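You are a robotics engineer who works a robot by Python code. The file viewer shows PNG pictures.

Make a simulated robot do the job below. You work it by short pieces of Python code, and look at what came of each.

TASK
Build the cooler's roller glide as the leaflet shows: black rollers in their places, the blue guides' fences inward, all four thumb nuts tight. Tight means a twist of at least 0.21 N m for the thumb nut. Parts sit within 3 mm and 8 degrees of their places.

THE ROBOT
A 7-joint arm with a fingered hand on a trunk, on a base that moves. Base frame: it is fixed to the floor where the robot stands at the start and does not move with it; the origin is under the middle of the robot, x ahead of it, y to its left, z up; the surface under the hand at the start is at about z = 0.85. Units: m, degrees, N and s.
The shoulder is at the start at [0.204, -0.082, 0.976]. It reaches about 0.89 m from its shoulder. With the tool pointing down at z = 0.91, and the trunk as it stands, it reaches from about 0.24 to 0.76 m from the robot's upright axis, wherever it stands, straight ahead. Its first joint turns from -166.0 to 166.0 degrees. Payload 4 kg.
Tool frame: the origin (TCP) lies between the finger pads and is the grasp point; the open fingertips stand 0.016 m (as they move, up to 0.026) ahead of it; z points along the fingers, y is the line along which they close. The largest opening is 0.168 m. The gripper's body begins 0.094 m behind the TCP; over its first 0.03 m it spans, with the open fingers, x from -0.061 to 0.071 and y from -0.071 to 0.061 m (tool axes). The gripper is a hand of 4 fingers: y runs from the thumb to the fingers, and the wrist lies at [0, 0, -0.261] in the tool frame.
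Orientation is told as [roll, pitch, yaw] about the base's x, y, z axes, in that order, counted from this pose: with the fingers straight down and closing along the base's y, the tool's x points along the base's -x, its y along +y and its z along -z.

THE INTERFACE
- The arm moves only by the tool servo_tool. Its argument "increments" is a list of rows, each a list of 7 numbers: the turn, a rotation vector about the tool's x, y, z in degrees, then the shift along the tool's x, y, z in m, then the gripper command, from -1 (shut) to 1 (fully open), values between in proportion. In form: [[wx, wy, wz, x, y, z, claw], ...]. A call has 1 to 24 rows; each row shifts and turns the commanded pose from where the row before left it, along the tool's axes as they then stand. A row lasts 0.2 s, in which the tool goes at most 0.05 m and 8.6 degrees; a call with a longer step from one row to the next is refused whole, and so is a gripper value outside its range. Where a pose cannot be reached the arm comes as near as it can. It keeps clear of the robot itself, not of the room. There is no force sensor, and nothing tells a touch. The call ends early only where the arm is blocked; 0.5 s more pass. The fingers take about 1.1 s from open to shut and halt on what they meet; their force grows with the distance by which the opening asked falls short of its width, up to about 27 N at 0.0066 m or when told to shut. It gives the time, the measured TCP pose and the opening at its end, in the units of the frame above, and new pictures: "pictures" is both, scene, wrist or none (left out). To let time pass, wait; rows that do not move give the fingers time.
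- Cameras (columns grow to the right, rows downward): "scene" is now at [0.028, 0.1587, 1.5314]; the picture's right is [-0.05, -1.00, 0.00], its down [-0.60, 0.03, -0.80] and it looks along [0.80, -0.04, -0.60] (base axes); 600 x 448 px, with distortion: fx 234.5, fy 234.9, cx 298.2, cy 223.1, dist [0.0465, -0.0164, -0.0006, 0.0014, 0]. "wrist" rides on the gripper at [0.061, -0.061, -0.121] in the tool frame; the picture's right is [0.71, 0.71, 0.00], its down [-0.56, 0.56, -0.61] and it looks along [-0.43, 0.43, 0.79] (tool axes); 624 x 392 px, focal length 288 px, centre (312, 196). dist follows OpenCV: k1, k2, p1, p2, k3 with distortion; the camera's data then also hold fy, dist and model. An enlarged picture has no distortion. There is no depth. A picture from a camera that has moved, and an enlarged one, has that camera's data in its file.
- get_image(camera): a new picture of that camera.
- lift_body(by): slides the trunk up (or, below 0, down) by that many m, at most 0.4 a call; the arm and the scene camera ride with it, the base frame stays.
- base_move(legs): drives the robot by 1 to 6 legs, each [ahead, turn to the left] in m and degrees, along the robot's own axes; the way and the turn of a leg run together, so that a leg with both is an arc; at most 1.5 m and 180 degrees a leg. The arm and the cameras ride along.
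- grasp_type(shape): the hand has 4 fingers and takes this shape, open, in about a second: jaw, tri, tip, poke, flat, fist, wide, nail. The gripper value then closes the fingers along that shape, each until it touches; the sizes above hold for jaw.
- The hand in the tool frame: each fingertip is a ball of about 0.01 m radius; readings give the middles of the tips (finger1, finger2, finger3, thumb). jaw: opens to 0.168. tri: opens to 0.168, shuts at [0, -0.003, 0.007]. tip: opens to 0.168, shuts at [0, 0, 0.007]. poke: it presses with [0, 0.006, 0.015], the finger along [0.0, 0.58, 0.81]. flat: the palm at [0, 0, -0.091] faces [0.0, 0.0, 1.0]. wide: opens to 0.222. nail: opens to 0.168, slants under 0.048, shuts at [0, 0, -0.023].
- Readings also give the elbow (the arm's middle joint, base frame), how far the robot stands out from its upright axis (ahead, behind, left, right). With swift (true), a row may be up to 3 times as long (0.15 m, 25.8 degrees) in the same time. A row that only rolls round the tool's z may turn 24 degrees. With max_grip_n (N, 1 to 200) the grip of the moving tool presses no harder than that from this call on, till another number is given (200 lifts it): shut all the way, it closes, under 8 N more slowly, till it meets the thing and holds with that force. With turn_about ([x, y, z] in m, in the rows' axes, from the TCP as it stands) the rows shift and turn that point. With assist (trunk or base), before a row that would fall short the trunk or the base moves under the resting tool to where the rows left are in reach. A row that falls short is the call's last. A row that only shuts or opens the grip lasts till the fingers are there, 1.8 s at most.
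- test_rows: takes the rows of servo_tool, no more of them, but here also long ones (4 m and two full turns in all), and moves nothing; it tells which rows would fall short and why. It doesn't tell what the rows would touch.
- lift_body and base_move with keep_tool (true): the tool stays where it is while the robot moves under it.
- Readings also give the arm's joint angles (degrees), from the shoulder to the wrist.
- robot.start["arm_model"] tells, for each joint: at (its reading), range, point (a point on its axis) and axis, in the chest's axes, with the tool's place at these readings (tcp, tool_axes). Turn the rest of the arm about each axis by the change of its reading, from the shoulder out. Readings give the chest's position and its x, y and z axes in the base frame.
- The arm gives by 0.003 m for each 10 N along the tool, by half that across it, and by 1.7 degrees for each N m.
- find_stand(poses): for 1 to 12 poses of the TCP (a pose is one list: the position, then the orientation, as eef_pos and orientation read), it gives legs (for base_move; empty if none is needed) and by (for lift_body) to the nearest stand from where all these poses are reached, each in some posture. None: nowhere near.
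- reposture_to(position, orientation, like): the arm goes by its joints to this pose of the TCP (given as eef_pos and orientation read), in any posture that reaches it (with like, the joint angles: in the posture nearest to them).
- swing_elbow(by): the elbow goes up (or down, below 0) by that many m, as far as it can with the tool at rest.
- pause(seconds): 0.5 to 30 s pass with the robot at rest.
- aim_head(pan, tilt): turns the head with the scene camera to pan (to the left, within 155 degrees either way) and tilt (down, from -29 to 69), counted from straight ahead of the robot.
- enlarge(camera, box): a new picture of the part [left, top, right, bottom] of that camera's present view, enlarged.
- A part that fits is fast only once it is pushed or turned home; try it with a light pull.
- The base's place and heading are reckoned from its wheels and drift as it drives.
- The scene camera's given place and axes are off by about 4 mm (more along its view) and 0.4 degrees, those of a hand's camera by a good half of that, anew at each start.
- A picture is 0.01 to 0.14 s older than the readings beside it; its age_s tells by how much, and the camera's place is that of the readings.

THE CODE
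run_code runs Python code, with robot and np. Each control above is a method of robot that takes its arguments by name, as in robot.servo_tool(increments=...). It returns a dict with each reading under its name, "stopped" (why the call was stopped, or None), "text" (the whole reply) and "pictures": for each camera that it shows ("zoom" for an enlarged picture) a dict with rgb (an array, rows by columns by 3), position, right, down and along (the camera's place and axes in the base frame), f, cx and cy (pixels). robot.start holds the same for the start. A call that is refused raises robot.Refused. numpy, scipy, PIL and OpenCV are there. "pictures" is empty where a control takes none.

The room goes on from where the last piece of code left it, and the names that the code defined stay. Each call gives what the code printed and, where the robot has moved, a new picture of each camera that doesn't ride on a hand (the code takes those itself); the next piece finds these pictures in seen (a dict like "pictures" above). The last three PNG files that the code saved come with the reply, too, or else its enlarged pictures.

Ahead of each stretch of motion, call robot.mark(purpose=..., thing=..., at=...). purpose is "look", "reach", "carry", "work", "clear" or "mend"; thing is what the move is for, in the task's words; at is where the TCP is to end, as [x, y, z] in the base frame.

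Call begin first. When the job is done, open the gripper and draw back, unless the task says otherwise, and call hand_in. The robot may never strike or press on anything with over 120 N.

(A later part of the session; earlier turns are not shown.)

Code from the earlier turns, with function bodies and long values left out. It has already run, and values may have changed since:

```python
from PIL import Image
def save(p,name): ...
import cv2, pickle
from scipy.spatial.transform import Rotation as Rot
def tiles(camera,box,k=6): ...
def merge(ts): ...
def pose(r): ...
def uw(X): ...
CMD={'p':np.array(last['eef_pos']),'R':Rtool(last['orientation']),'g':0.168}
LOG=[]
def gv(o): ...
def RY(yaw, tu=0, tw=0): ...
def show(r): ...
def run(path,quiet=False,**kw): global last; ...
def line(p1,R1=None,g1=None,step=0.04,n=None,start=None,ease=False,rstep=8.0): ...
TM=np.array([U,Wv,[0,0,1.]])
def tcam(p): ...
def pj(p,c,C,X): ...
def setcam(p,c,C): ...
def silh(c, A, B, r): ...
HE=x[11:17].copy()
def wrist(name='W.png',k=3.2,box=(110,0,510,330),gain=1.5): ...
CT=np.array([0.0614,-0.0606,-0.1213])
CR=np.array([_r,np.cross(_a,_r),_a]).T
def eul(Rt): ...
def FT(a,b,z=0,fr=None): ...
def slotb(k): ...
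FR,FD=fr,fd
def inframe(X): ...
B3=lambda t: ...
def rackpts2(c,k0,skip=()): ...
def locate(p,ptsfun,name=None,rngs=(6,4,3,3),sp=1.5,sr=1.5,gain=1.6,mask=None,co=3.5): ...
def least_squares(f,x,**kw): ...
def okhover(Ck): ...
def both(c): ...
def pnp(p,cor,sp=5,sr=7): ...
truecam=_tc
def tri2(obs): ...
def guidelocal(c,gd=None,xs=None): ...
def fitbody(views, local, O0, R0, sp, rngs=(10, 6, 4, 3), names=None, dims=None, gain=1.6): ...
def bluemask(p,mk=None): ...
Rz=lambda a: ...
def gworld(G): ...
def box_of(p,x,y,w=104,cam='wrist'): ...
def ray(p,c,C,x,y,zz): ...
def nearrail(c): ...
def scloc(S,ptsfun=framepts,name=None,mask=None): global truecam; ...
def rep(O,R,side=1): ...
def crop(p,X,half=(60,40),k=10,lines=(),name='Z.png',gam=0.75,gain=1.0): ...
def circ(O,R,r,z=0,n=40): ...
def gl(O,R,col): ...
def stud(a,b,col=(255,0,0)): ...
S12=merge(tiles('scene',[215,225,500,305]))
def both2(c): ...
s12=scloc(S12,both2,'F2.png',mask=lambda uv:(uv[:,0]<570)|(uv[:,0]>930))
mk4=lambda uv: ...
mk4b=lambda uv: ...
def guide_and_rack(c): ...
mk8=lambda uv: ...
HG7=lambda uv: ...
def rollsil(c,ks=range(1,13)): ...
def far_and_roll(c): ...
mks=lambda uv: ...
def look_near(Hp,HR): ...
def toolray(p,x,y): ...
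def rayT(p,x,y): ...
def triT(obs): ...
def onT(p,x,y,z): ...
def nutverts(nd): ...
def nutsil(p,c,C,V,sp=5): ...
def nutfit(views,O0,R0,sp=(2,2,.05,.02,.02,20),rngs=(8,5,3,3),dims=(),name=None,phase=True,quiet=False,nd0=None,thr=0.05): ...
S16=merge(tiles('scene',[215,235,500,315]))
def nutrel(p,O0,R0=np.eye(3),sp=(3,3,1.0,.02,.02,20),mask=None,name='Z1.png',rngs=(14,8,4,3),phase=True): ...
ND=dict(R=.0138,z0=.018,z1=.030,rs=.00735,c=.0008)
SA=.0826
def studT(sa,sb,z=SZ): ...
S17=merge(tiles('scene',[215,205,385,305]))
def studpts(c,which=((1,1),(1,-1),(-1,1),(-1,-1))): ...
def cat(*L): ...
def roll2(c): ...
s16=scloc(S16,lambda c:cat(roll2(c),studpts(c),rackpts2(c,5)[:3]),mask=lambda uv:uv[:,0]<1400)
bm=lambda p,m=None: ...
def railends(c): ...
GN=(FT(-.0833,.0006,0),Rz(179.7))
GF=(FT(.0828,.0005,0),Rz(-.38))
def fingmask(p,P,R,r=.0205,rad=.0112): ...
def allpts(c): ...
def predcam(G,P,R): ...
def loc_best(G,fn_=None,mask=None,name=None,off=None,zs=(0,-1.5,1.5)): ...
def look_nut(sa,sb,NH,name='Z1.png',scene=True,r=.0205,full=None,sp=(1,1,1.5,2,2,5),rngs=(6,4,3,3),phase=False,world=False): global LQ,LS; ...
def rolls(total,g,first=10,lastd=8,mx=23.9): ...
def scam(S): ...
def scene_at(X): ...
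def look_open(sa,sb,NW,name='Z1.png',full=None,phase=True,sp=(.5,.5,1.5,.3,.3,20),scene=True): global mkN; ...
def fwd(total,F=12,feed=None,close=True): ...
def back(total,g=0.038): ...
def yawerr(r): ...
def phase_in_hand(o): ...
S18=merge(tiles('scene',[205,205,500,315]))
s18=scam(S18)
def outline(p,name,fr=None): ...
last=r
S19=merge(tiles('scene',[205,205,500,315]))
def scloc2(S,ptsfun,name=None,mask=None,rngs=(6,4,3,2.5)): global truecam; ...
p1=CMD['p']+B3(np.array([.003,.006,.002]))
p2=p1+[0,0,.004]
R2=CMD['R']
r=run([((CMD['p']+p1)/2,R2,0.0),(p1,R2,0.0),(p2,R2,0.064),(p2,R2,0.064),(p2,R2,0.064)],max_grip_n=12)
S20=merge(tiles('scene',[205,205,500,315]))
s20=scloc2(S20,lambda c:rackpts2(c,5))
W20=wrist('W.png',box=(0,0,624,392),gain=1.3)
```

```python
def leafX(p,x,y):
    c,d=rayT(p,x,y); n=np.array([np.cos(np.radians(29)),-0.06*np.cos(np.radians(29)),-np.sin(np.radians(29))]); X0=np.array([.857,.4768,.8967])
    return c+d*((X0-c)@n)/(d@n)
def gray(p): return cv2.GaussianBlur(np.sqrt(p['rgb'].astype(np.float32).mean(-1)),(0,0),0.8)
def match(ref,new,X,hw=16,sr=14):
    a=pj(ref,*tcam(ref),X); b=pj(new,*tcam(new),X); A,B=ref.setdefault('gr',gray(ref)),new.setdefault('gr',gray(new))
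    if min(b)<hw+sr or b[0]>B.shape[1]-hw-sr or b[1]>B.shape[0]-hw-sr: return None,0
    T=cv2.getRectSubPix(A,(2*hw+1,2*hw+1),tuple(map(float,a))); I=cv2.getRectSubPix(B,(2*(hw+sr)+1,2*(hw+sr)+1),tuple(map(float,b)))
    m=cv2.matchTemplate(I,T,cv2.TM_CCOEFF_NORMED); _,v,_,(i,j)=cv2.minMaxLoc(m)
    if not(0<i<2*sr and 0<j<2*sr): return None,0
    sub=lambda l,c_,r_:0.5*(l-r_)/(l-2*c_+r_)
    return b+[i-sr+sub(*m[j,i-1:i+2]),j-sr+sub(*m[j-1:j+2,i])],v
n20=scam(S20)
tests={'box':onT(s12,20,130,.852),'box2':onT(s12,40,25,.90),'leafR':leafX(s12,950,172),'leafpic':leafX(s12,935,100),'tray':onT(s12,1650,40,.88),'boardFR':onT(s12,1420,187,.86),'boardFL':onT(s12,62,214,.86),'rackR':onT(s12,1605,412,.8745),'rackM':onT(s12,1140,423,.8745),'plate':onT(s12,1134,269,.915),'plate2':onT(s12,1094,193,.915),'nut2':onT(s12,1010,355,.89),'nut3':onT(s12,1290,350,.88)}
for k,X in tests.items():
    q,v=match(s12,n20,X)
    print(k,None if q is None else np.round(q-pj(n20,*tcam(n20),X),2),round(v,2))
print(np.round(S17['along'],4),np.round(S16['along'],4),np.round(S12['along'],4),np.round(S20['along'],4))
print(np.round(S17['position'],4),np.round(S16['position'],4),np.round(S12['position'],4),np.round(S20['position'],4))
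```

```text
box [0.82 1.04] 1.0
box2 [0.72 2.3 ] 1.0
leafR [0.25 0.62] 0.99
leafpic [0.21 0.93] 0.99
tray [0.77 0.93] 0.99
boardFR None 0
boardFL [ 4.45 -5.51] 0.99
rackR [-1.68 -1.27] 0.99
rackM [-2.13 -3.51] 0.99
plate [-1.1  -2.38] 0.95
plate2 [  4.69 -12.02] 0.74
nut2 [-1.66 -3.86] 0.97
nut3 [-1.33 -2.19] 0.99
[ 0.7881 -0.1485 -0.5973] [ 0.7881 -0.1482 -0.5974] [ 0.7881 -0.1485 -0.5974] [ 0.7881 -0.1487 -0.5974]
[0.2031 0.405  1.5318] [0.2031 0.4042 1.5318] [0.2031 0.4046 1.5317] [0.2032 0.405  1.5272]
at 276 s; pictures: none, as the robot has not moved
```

```python
# static landmarks from the calibrated pictures s12 and s17
LM=[(s12,onT(s12,20,130,.852)),(s12,leafX(s12,950,172)),(s12,leafX(s12,935,100)),(s12,leafX(s12,900,65)),(s12,leafX(s12,372,170)),(s12,onT(s12,1650,40,.88)),(s12,onT(s12,1620,25,.88))]
s17c=setcam(S17,*tcam(s16))
LM+=[(s17c,leafX(s17c,x,y)) for x,y in ((830,115),(925,115),(690,180),(780,215),(625,122),(865,30),(740,30),(600,30),(940,285),(665,285))]+[(s17c,onT(s17c,25,250,.852))]
def strack(S,quiet=False):
    n=scam(S); c0,C0=tcam(n); X=[];Q=[]
    for ref,P in LM:
        q,v=match(ref,n,P)
        if q is not None and v>0.96: X.append(P); Q.append(q)
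    X=np.array(X);Q=np.array(Q); cc=lambda x:(c0+x[:3]*1e-3,Rot.from_rotvec(x[3:]*1e-3).as_matrix()@C0)
    if len(X)==0: print('no landmarks'); return n
    s=least_squares(lambda x:np.r_[(pj(n,*cc(x),X)-Q).ravel()/.3,x[:3]/.6,x[3:]/.4],np.zeros(6),loss='soft_l1')
    if not quiet: print('scene track',len(X),np.round(s.x,2),'rms',round(float(np.sqrt(((pj(n,*cc(s.x),X)-Q)**2).mean())),2))
    return setcam(n,*cc(s.x))
s20=strack(S20)
FR0=FR.copy(); GFl=(inframe(GF[0]),Rz(-np.degrees(FR[2]))@GF[1]); GNl=(inframe(GN[0]),Rz(-np.degrees(FR[2]))@GN[1])
def setframe(fr):
    global FR,GF,GN
    FR=np.array(fr,float); Rf=Rz(np.degrees(FR[2])); GF=(FT(*GFl[0]),Rf@GFl[1]); GN=(FT(*GNl[0]),Rf@GNl[1])
def rollsil(c,ks=range(1,13)):
    P=[];D=[]; d=Rz(np.degrees(FR[2]))[:,0]
    for k in ks:
        O=FT(0,slotb(k),-0.0052)
        for A,B in silh(c,O-d*.048,O+d*.048,.00893):
            for s in np.linspace(0,1,7): P.append(A+(B-A)*s); D.append(d)
    return np.array(P),np.array(D),np.zeros(len(P),int)
roll2=rollsil
def asmlocal(cl,gd=None):
    # the assembly's edges in the frame's axes
    f=FR.copy(); setframe([0,0,0,0]); o_=allpts(cl); setframe(f); return (*o_,np.zeros(len(o_[0])))
a=onT(s20,85,521,.8866); b=onT(s20,883,518,.8866); yw=np.arctan2(-(a-b)[0],(a-b)[1]); cen=(a+b)/2+Rz(np.degrees(yw))@[.0924,0,0]
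print(np.round(cen*1000,1),np.degrees(yw),np.linalg.norm(a-b))
mk20=lambda uv:((uv[:,0]<290)&((uv[:,1]>345)|(uv[:,0]<190)))|((uv[:,0]>730)|((uv[:,0]>640)&(uv[:,1]<400)))|((uv[:,0]<380)&(uv[:,1]>440))
Of,Rf=fitbody([(s20,mk20)],asmlocal,cen,Rz(np.degrees(yw)),[3,3,.03,.01,.01,1],rngs=(10,8,6,4),names=['F.png'])
setframe([Of[0],Of[1],np.arctan2(Rf[1,0],Rf[0,0]),FR0[3]]); print(np.round(FR[:2]*1000,2),np.degrees(FR[2]),'moved',np.round((FR-FR0)[:2]*1000,1),'stud',np.round(studT(1,1)*1000,1))
```

```text
scene track 14 [ 0.01 -0.42 -0.04 -0.12 -0.12  0.81] rms 2.02
[719.3 455.8 886.6] -1.4797910553265734 0.4429198927151811
fit: shift [ 0.69  0.32 -0.    0.    0.   -0.19] sd [0.1  0.09 0.03 0.01 0.01 0.04] inl [(278, 305)]
[720.   456.16] -1.6661041825226262 moved [12.5  0.1] stud [805.8 565.8 905.4]
at 276 s; pictures: F.png
```

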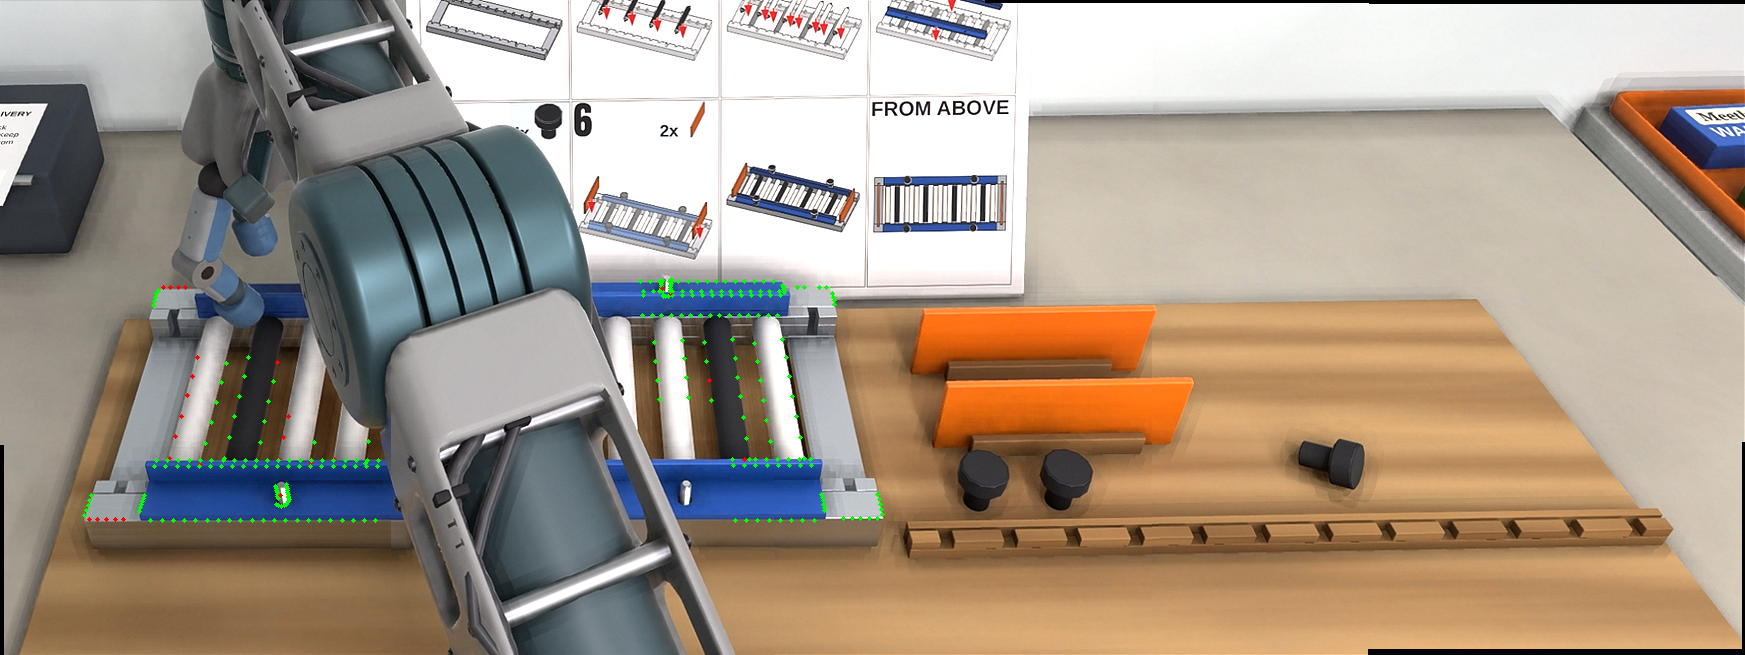

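```python
def handmask3(p,r):
    # the hand's outline in the wrist picture, from a capsule model; r: tip radius
    Cn=CR@Rot.from_rotvec(HE[3:]*1e-3).as_matrix(); cn=CT+CR@HE[:3]*1e-3; H,Wd=p['rgb'].shape[:2]; m=np.zeros((H,Wd),np.uint8)
    hub=np.array([.049+(r-.0115)*.77,-.041]); chain=[(np.array([r,.0065]),.0115),(hub,.0150),(np.array([.040+(r-.0115)*.1,-.098]),.0150)]
    for d in ((1,0),(0,1),(-1,0),(0,-1)):
        for (A,ra),(B,rb) in zip(chain[:-1],chain[1:]):
            for t in np.linspace(0,1,14):
                q=A+(B-A)*t; X=np.array([d[0]*q[0],d[1]*q[0],q[1]]); rad=ra+(rb-ra)*t
                v=X-cn; L=np.linalg.norm(v); e1=np.cross(v,[0,0,1.]); e1/=np.linalg.norm(e1); e2=np.cross(v/L,e1); a=np.linspace(0,2*np.pi,20)
                ring=X+rad/np.sqrt(max(1-(rad/L)**2,.3))*(np.outer(np.cos(a),e1)+np.outer(np.sin(a),e2))
                if (((ring-cn)@Cn)[:,2]>.003).all(): cv2.fillPoly(m,[np.round(pj(p,cn,Cn,ring)).clip(-9000,9000).astype(np.int32)],1)
    y0=int(p['cy']+315*p['f']/920); m[y0:]=1
    p['hm']=m
    def mk(uv):
        i=np.clip(np.round(uv).astype(int),0,[Wd-1,H-1]); return m[i[:,1],i[:,0]]==0
    return mk
def nutmask(p,O,mk,R=np.eye(3)):
    uv=pj(p,*truecam(p),O+nutverts(dict(ND,R=.0165,rs=.010,z1=.032))@R.T); h=cv2.convexHull(uv.astype(np.float32))
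    return lambda q:mk(q)&np.array([cv2.pointPolygonTest(h,(float(a),float(b)),False)<0 for a,b in q],bool)
mk=handmask3(W20,.0415); 
im=W20['rgb'].copy(); im[W20['hm']>0]//=2
OFFN=np.array([3.4,2.5,-1.2])*1e-3
w20,P,R=loc_best(W20,mask=nutmask(predcam(W20,TM@CMD['p']+OFFN,TM@CMD['R']),studT(1,1,.0044),mk),name='F.png')
Image.fromarray((im*1.3).clip(0,255).astype(np.uint8)[::2,::2]).save('F2.png')
On,Rn=nutfit([(w20,mk)],studT(1,1,.0046),np.eye(3),sp=(.5,.5,1.5,.3,.3,20),name='Z1.png',thr=.04)
print('nut - stud',np.round((On-studT(1,1,.0044))*1000,2),'phase',np.degrees(np.arctan2(Rn[1,0],Rn[0,0])))
```

```text
locate: corr [ 1.65 -1.56  0.39  2.54 -1.35 -3.85] inl 90 / 117  TCP [795.02 573.43 927.93] rot [ -0.07  -0.15 -45.22]  -cmd [ 5.21  0.92 -2.19]
nut: O [807.63 565.1  891.44] axis [-0.001 -0.001  1.   ] shift [ 1.8  -0.71  0.27  0.07 -0.06 15.06] sd [0.19 0.1  0.24 0.23 0.25 0.83] inl [(89, 99)] sc 0.78
nut - stud [ 1.8  -0.71  0.47] phase 15.062554803893988
at 276 s; pictures: F.png, F2.png, Z1.png
```

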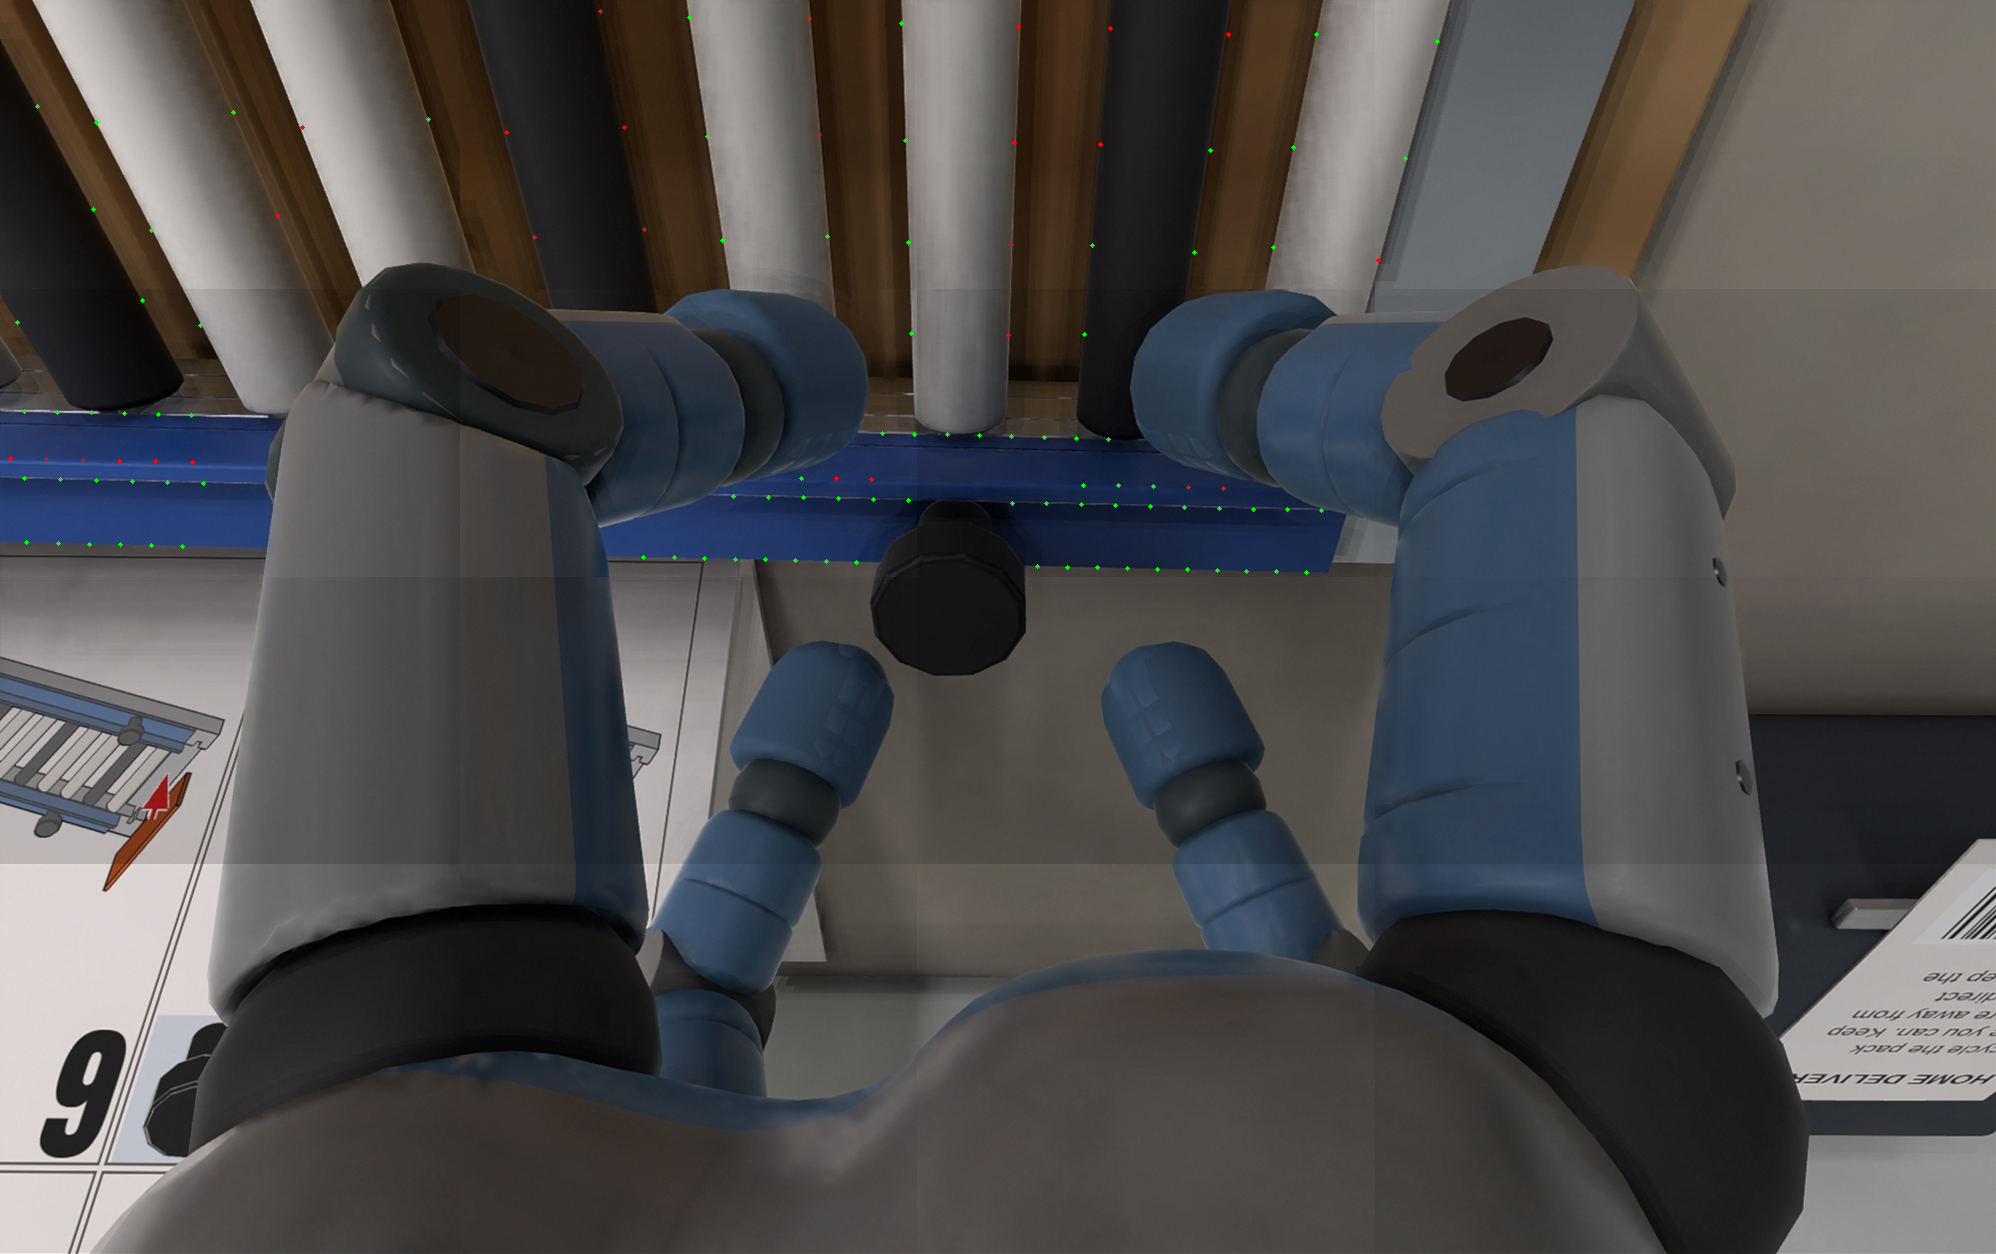

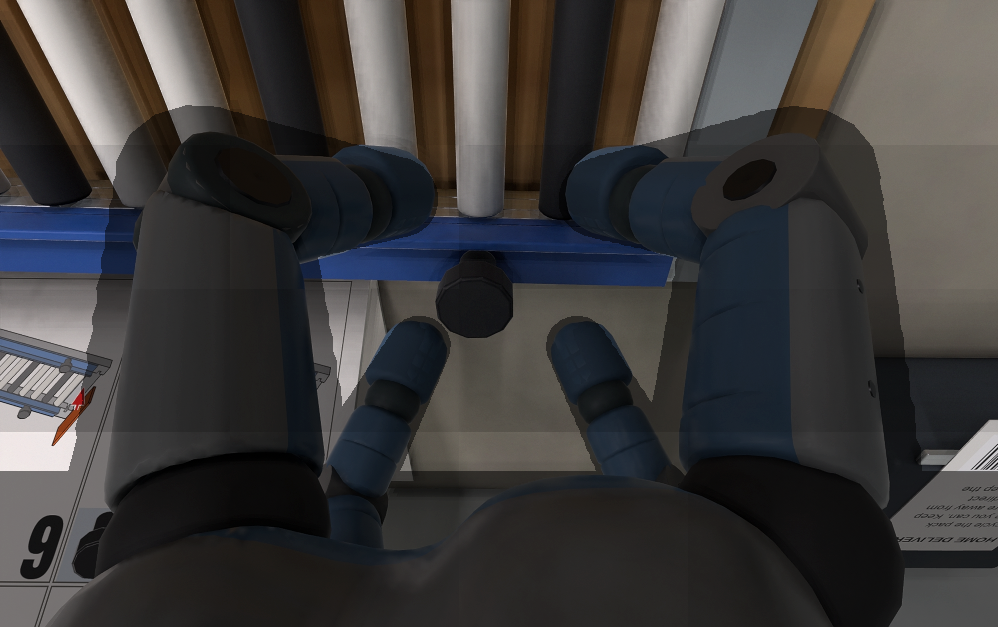

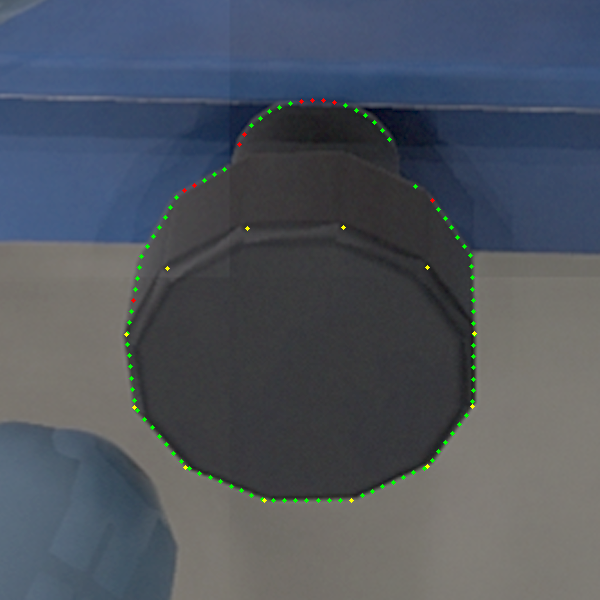

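```python
d=On-P; print(np.round(d*1000,2))
p1=CMD['p']+B3(np.array([d[0],d[1],0])*0.97)+[0,0,d[2]+0.0335]; R2=RY(-30)
path=[(a,b,g) for (a,b,_),g in zip(line(p1,R2,n=4,ease=True),(0.064,0.064,0.064,0.040))]+[(p1,R2,0.040)]
r=run(path)
def nut_open(r_=.029,name='Z1.png',z0=None,ph=None,off=None):
    # the nut against the tool, from the wrist picture alone
    G=wrist(None,box=(0,0,624,330)); Rr=TM@pose(last)[1]; P=TM@CMD['p']+OFFN; q=setcam(G,*truecam(predcam(G,P,Rr)))
    mk=handmask3(q,r_); O0=P+[0,0,-.0335] if z0 is None else P+[0,0,z0]
    O,Rn=nutfit([(q,mk)],O0+(0 if off is None else off),np.eye(3) if ph is None else Rz(ph),sp=(2,2,1.5,.3,.3,20),name=name,thr=.04,rngs=(16,8,4,3),phase=ph is None)
    print('nut - TCP',np.round((O-P)*1000,2),'phase',round(np.degrees(np.arctan2(Rn[1,0],Rn[0,0])),1)); return G,O-P,Rn
G21,d,Rn=nut_open(ph=15)
w21,P,R=loc_best(G21,mask=nutmask(predcam(G21,TM@CMD['p']+OFFN,TM@CMD['R']),TM@CMD['p']+OFFN+d,handmask3(G21,.029)),name='F.png')
```

```text
[ 12.62  -8.33 -36.49]
t 277.8 uwz [801.5 565.4 926.8] rot(u,w,z) [  0.09  -0.05 -30.2 ] err mm [-0.5  1.  -0.3] deg [ 0.09 -0.05 -0.2 ] open 0.0432 stop None
   q [-31.9, 11.8, 59.6, 30.3, -7.8, 90.0, -30.8] tips [[0.0249, 0.0002, 0.0042], [0.0002, 0.0257, 0.0038], [-0.0254, 0.0001, 0.0036], [-0.0005, -0.0276, 0.0052]] chest z 1.0483
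nut: O [807.38 567.78 892.41] axis [0.003 0.001 1.   ] shift [ 1.93  0.84 -0.03 -0.04  0.17  2.26] sd [0.15 0.09 0.23 0.21 0.21 0.91] inl [(87, 93)] sc 0.53
nut - TCP [  1.93   0.84 -33.53] phase 17.3
locate: corr [ 0.13 -2.51  0.51  0.73 -0.49 -2.45] inl 69 / 94  TCP [805.69 564.31 925.01] rot [  0.13  -0.08 -30.34]  -cmd [ 3.64 -0.12 -2.13]
at 278 s; pictures: scene, Z1.png, F.png
```

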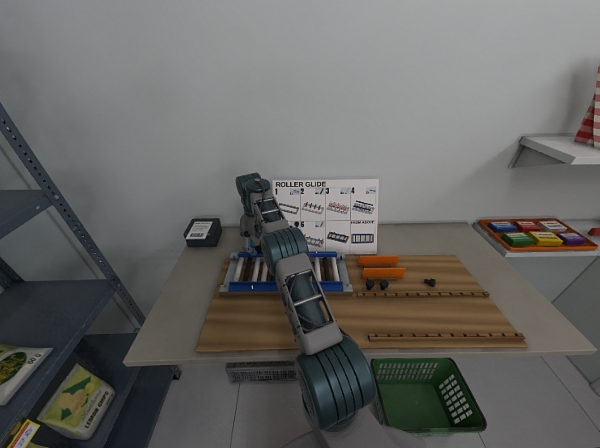

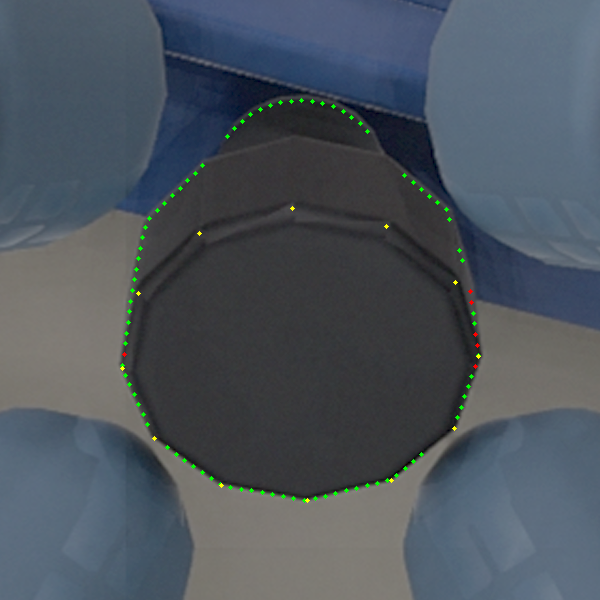

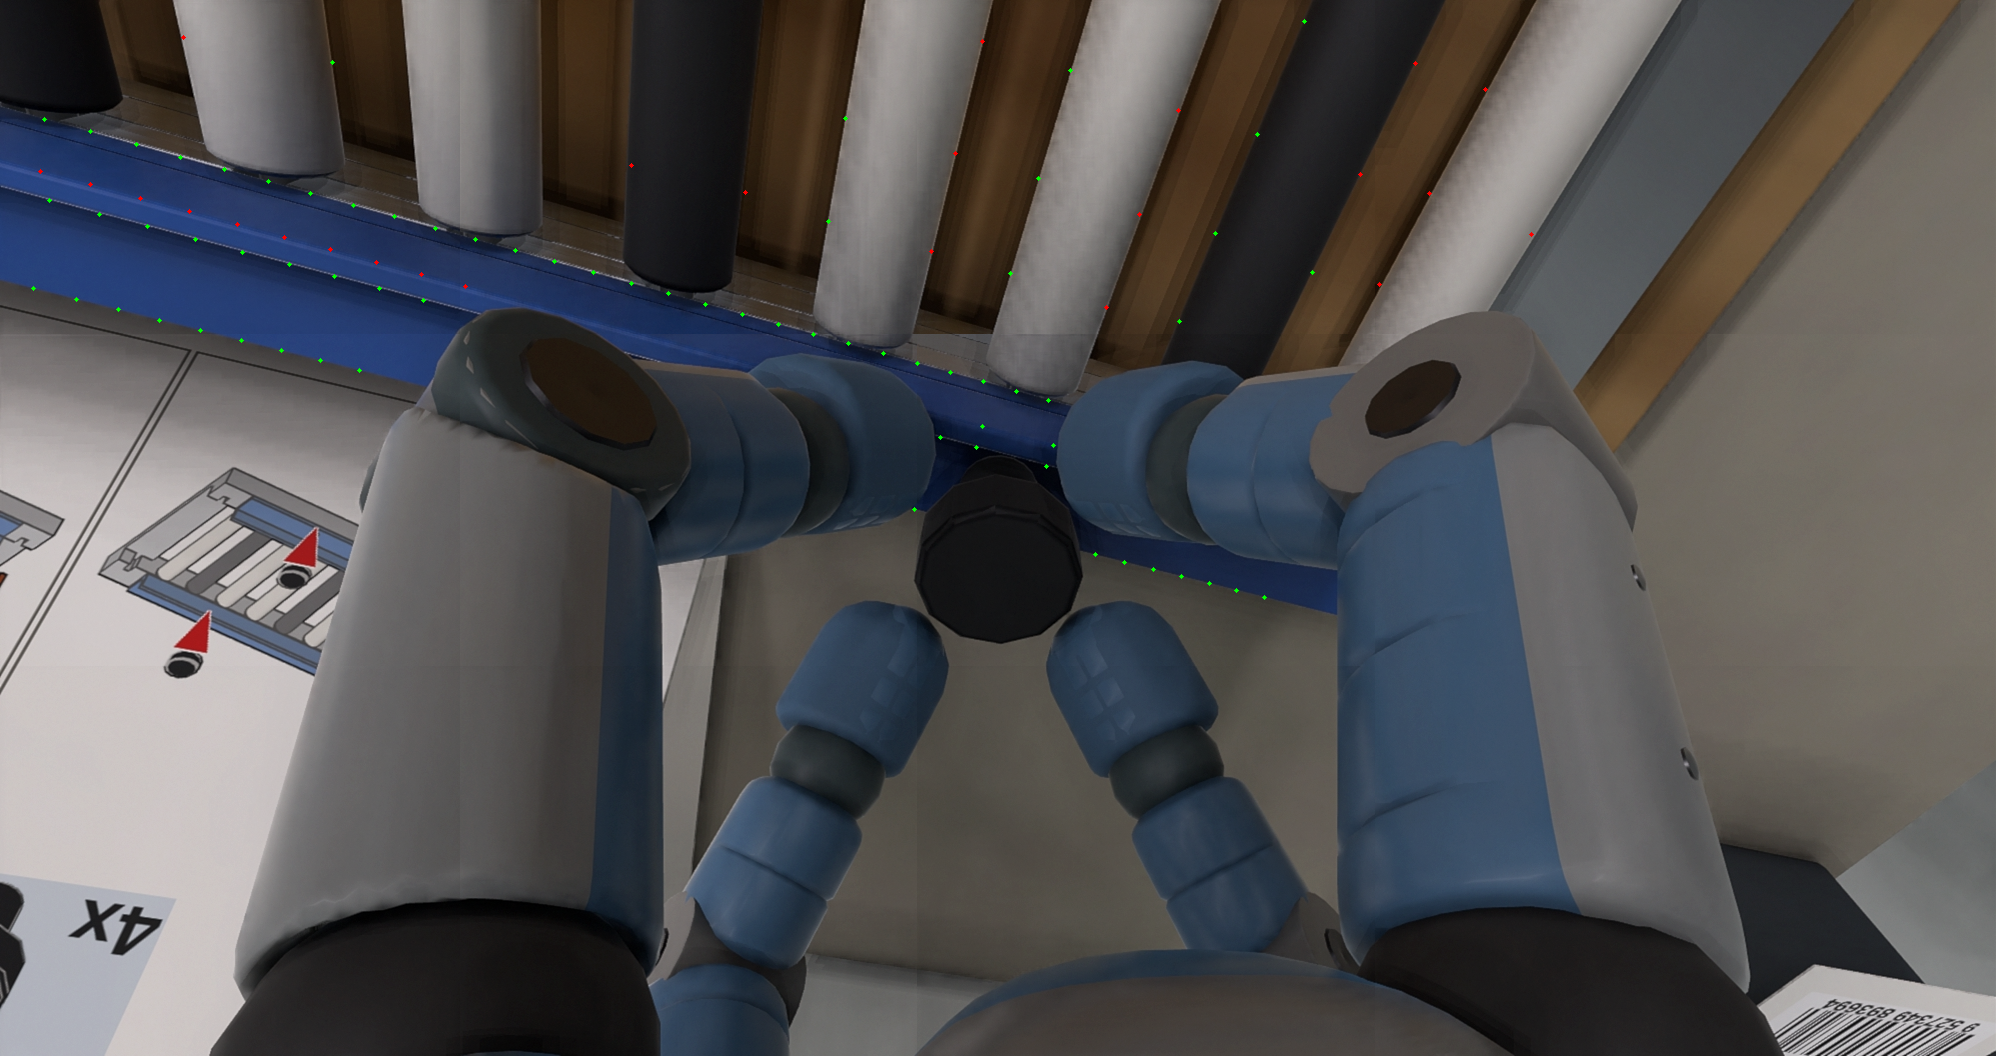

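```python
p1=CMD['p']+B3(np.array([d[0],d[1],0])*0.85); R2=RY(-28.5)
r=run([((CMD['p']+p1)/2,R2,0.040),(p1,R2,0.040),(p1,R2,0.040)],quiet=True)
G22,d,Rn=nut_open(ph=17,name=None)
assert np.hypot(d[0],d[1])<0.0012
robot.mark(purpose='work',thing='thumb nut',at=[float(x) for x in CMD['p']])
r=run([(CMD['p'],R2,0.0)]*2,max_grip_n=12)
def held(name='Z1.png',ph=None,full=None):
    G=wrist(None,box=(0,0,624,330)); Rr=TM@pose(last)[1]; P=TM@CMD['p']+OFFN; q0=predcam(G,P,Rr); q=setcam(G,*truecam(q0))
    O,Rn=nutfit([(q,fingmask(q,P,Rr,r=.0205,rad=.0098))],P+[0,0,-.0335],np.eye(3) if ph is None else Rz(ph),sp=(1.5,1.5,1.5,.3,.3,20),name=name,thr=.04,rngs=(10,6,4,3),phase=ph is None,quiet=True)
    w,P2,R2_=loc_best(G,mask=nutmask(q0,O,handmask3(G,.0205)),name=full)
    yw=eul(R2_)[2]; a=np.degrees(np.arctan2(Rn[1,0],Rn[0,0]))-eul(Rr)[2]
    print('nut - TCP',np.round((O-P)*1000,2),'nut phase to hand',round((a+15)%30,1),'hand yaw',round(yw,2),'cmd',round(eul(TM@CMD['R'])[2],2),'read',round(eul(Rr)[2],2))
    return G,O-P,a,yw
h0=held(ph=17,name='Z1.png')
r=run([(CMD['p'],RY(-28.5-a),0.0) for a in (4,10,16,20)],max_grip_n=12)
h1_=held(name='Z2.png',full='F.png')
```

```text
nut: O [806.76 568.28 892.15] axis [0.002 0.002 1.   ] shift [-0.33  0.63 -0.29 -0.09  0.09 -0.07] sd [0.14 0.09 0.22 0.21 0.21 0.83] inl [(86, 98)] sc 0.54
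nut - TCP [ -0.33   0.63 -33.79] phase 16.9
t 280.7 uwz [804.3 566.8 926. ] rot(u,w,z) [  0.04  -0.14 -28.9 ] err mm [ 0.6  1.7 -1.1] deg [ 0.04 -0.14 -0.4 ] open 0.0252 stop None
   q [-26.5, 5.0, 59.6, 30.6, -8.0, 89.7, -30.5] tips [[0.0204, -0.0003, 0.0057], [0.0001, 0.0201, 0.0063], [-0.0205, 0.0, 0.0062], [0.0006, -0.0214, 0.0048]] chest z 1.0496
locate: corr [ 0.57 -0.91  0.3  -0.12 -0.18 -0.18] inl 74 / 93  TCP [807.68 566.71 924.75] rot [  0.03  -0.15 -28.91]  -cmd [ 3.99  1.56 -2.39]
nut - TCP [ -0.08   0.48 -33.25] nut phase to hand 1.0 hand yaw -28.91 cmd -28.5 read -28.9
t 282.0 uwz [804.5 566.7 926. ] rot(u,w,z) [ -0.05   0.36 -48.5 ] err mm [ 0.9  1.6 -1.1] deg [-0.05  0.36  0.  ] open 0.0256 stop None
   q [-29.1, 6.8, 61.7, 26.9, 2.4, 91.7, -20.4] tips [[0.0204, -0.0003, 0.0057], [0.0, 0.0194, 0.006], [-0.0188, 0.0, 0.0053], [0.0006, -0.0214, 0.0048]] chest z 1.0511
locate: corr [ 0.8  -2.74 -0.5   0.14 -0.7  -1.92] inl 76 / 107  TCP [807.96 564.77 923.99] rot [ -0.04   0.32 -48.61]  -cmd [ 4.28 -0.38 -3.15]
nut - TCP [ -0.24   0.36 -33.1 ] nut phase to hand 1.0 hand yaw -48.61 cmd -48.5 read -48.5
at 282 s; pictures: scene, Z1.png, Z2.png, F.png
```

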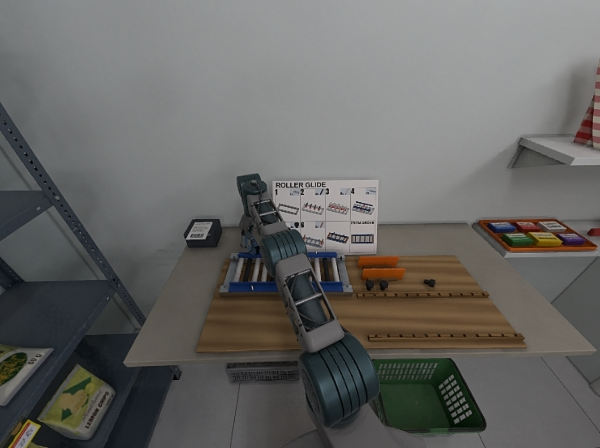

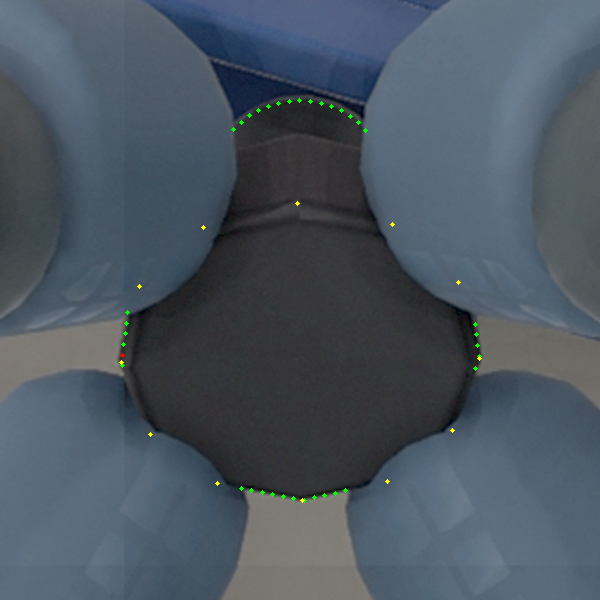

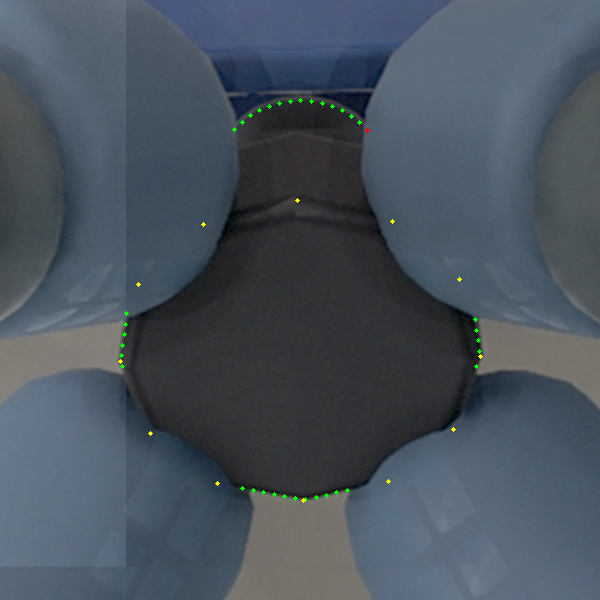

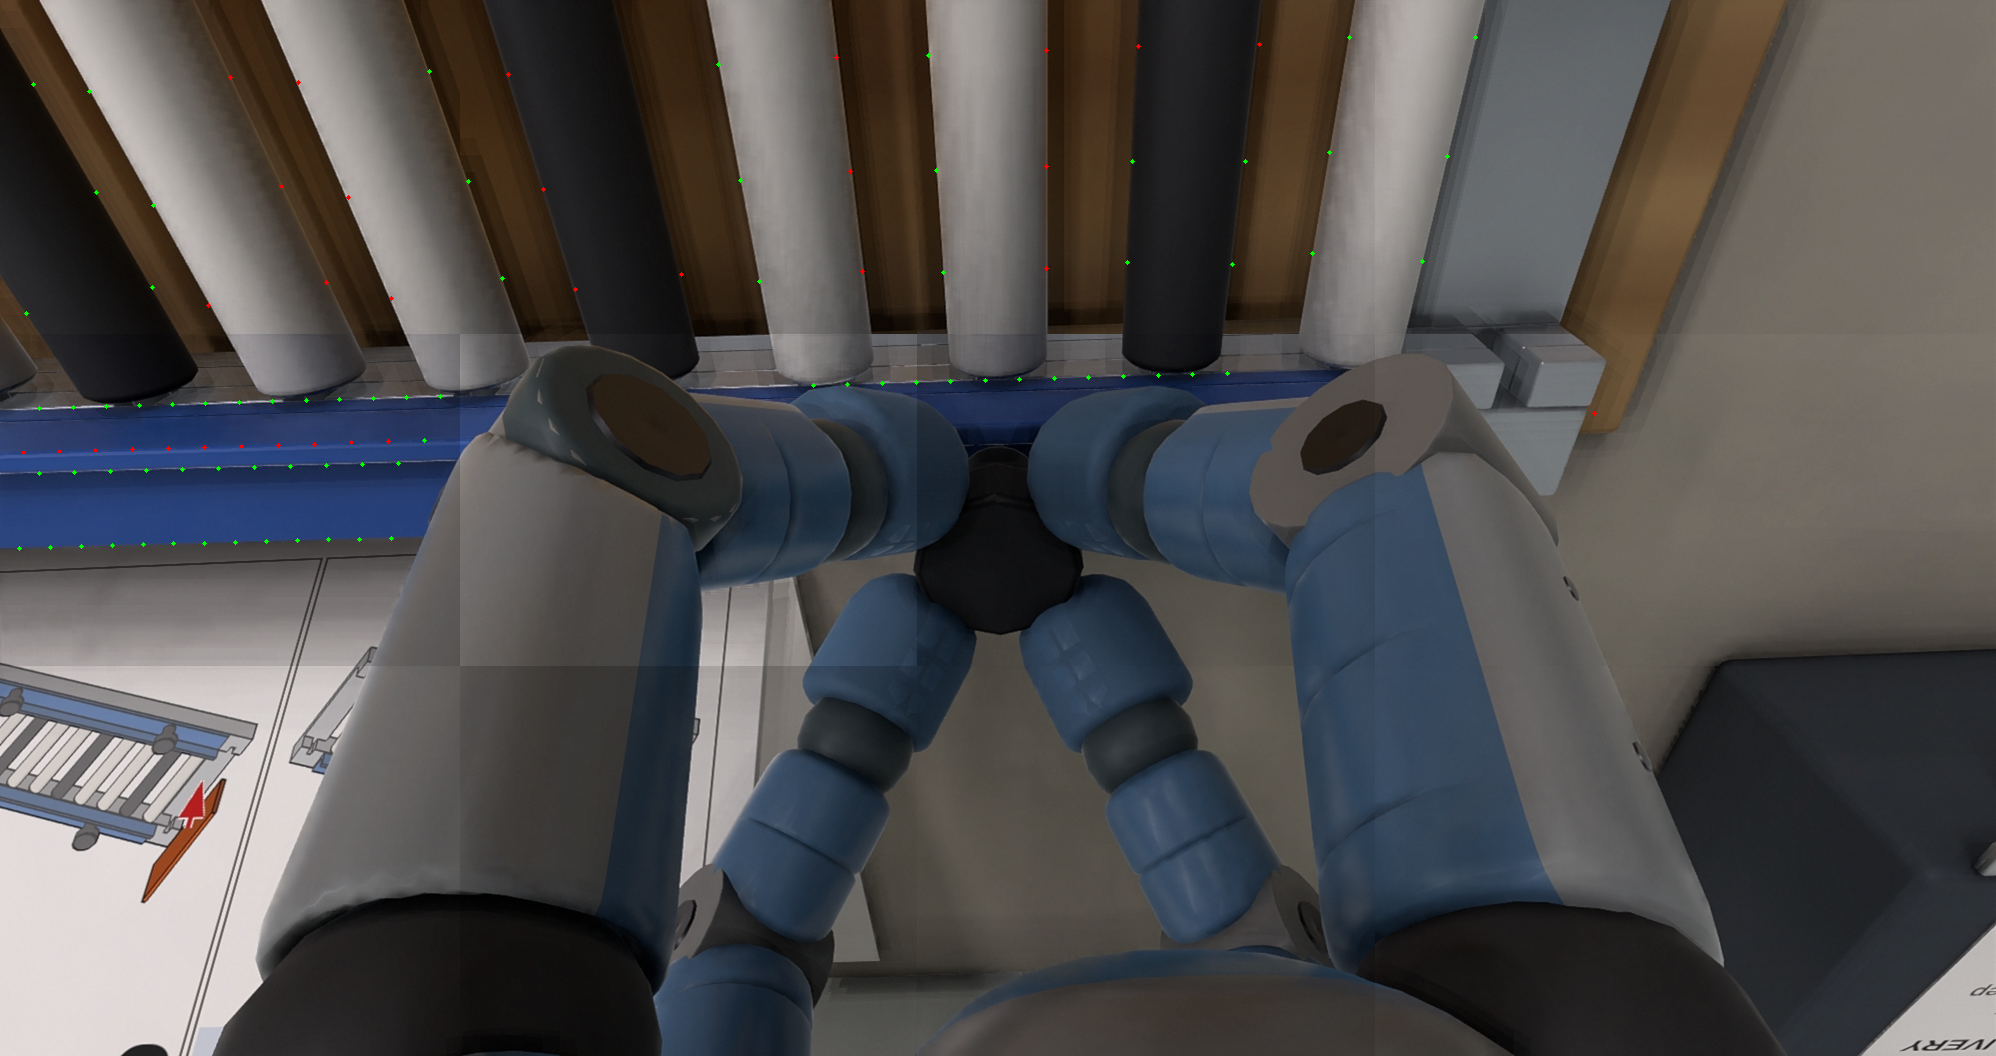

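```python
def turn(deg,F=12,step=14):
    n=max(2,int(np.ceil(abs(deg)/step))+1); w_=np.ones(n); w_[0]=w_[-1]=.55; a=np.cumsum(w_)/w_.sum()*deg; R0=CMD['R']
    return run([(CMD['p'].copy(),R0@Rz(x),0.0) for x in a],quiet=True,max_grip_n=F)
a0=h1_[2]
for i in range(3):
    r=turn(40); print(r['joint angles'][6],r['opening'],r['fingertips'],np.round(uw(pose(r)[0]-CMD['p'])*1000,1))
    h=held(name='Z2.png',full='F.png'); lag=(h[2]-a0+15)%30-15; print('lag',round(lag,1))
    if abs(lag)>2.5 or np.hypot(h[1][0],h[1][1])>0.0015 or yawerr(r)>0.35: break
```

```text
14.8 0.0256 [[0.0201, -0.0003, 0.0058], [0.0, 0.0194, 0.006], [-0.02, -0.0002, 0.0063], [0.0006, -0.0214, 0.0048]] [ 0.8  1.4 -1.2]
locate: corr [ 0.59 -1.99  0.42  0.51  0.71 -1.09] inl 90 / 115  TCP [807.52 565.65 924.78] rot [  0.03   0.04 -88.96]  -cmd [ 3.83  0.5  -2.35]
nut - TCP [  0.03   0.18 -33.33] nut phase to hand 1.3 hand yaw -88.96 cmd -88.5 read -88.9
lag 0.2
52.6 0.0249 [[0.0201, -0.0003, 0.0058], [0.0, 0.0194, 0.006], [-0.02, -0.0002, 0.0063], [0.0006, -0.0214, 0.0048]] [ 0.2 -0.  -0. ]
locate: corr [ 0.1  -2.16  0.76  2.54 -0.27 -2.9 ] inl 130 / 172  TCP [806.98 565.78 926.48] rot [   0.21    0.06 -128.87]  -cmd [ 3.29  0.62 -0.65]
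nut - TCP [  0.03   0.05 -33.24] nut phase to hand 2.0 hand yaw -128.87 cmd -128.5 read -128.7
lag 1.0
90.6 0.025 [[0.0201, -0.0003, 0.0058], [0.0004, 0.0201, 0.0056], [-0.02, -0.0002, 0.0063], [0.0, -0.0194, 0.0056]] [ 0.1  0.1 -0.1]
locate: corr [ 0.48 -2.05 -0.44  2.71  1.83  1.84] inl 65 / 100  TCP [807.47 565.84 925.39] rot [   0.43    0.26 -168.3 ]  -cmd [ 3.78  0.69 -1.74]
nut - TCP [ -0.17  -0.08 -33.05] nut phase to hand 1.7 hand yaw -168.3 cmd -168.5 read -168.4
lag 0.7
at 286 s; pictures: scene, Z2.png, F.png
```

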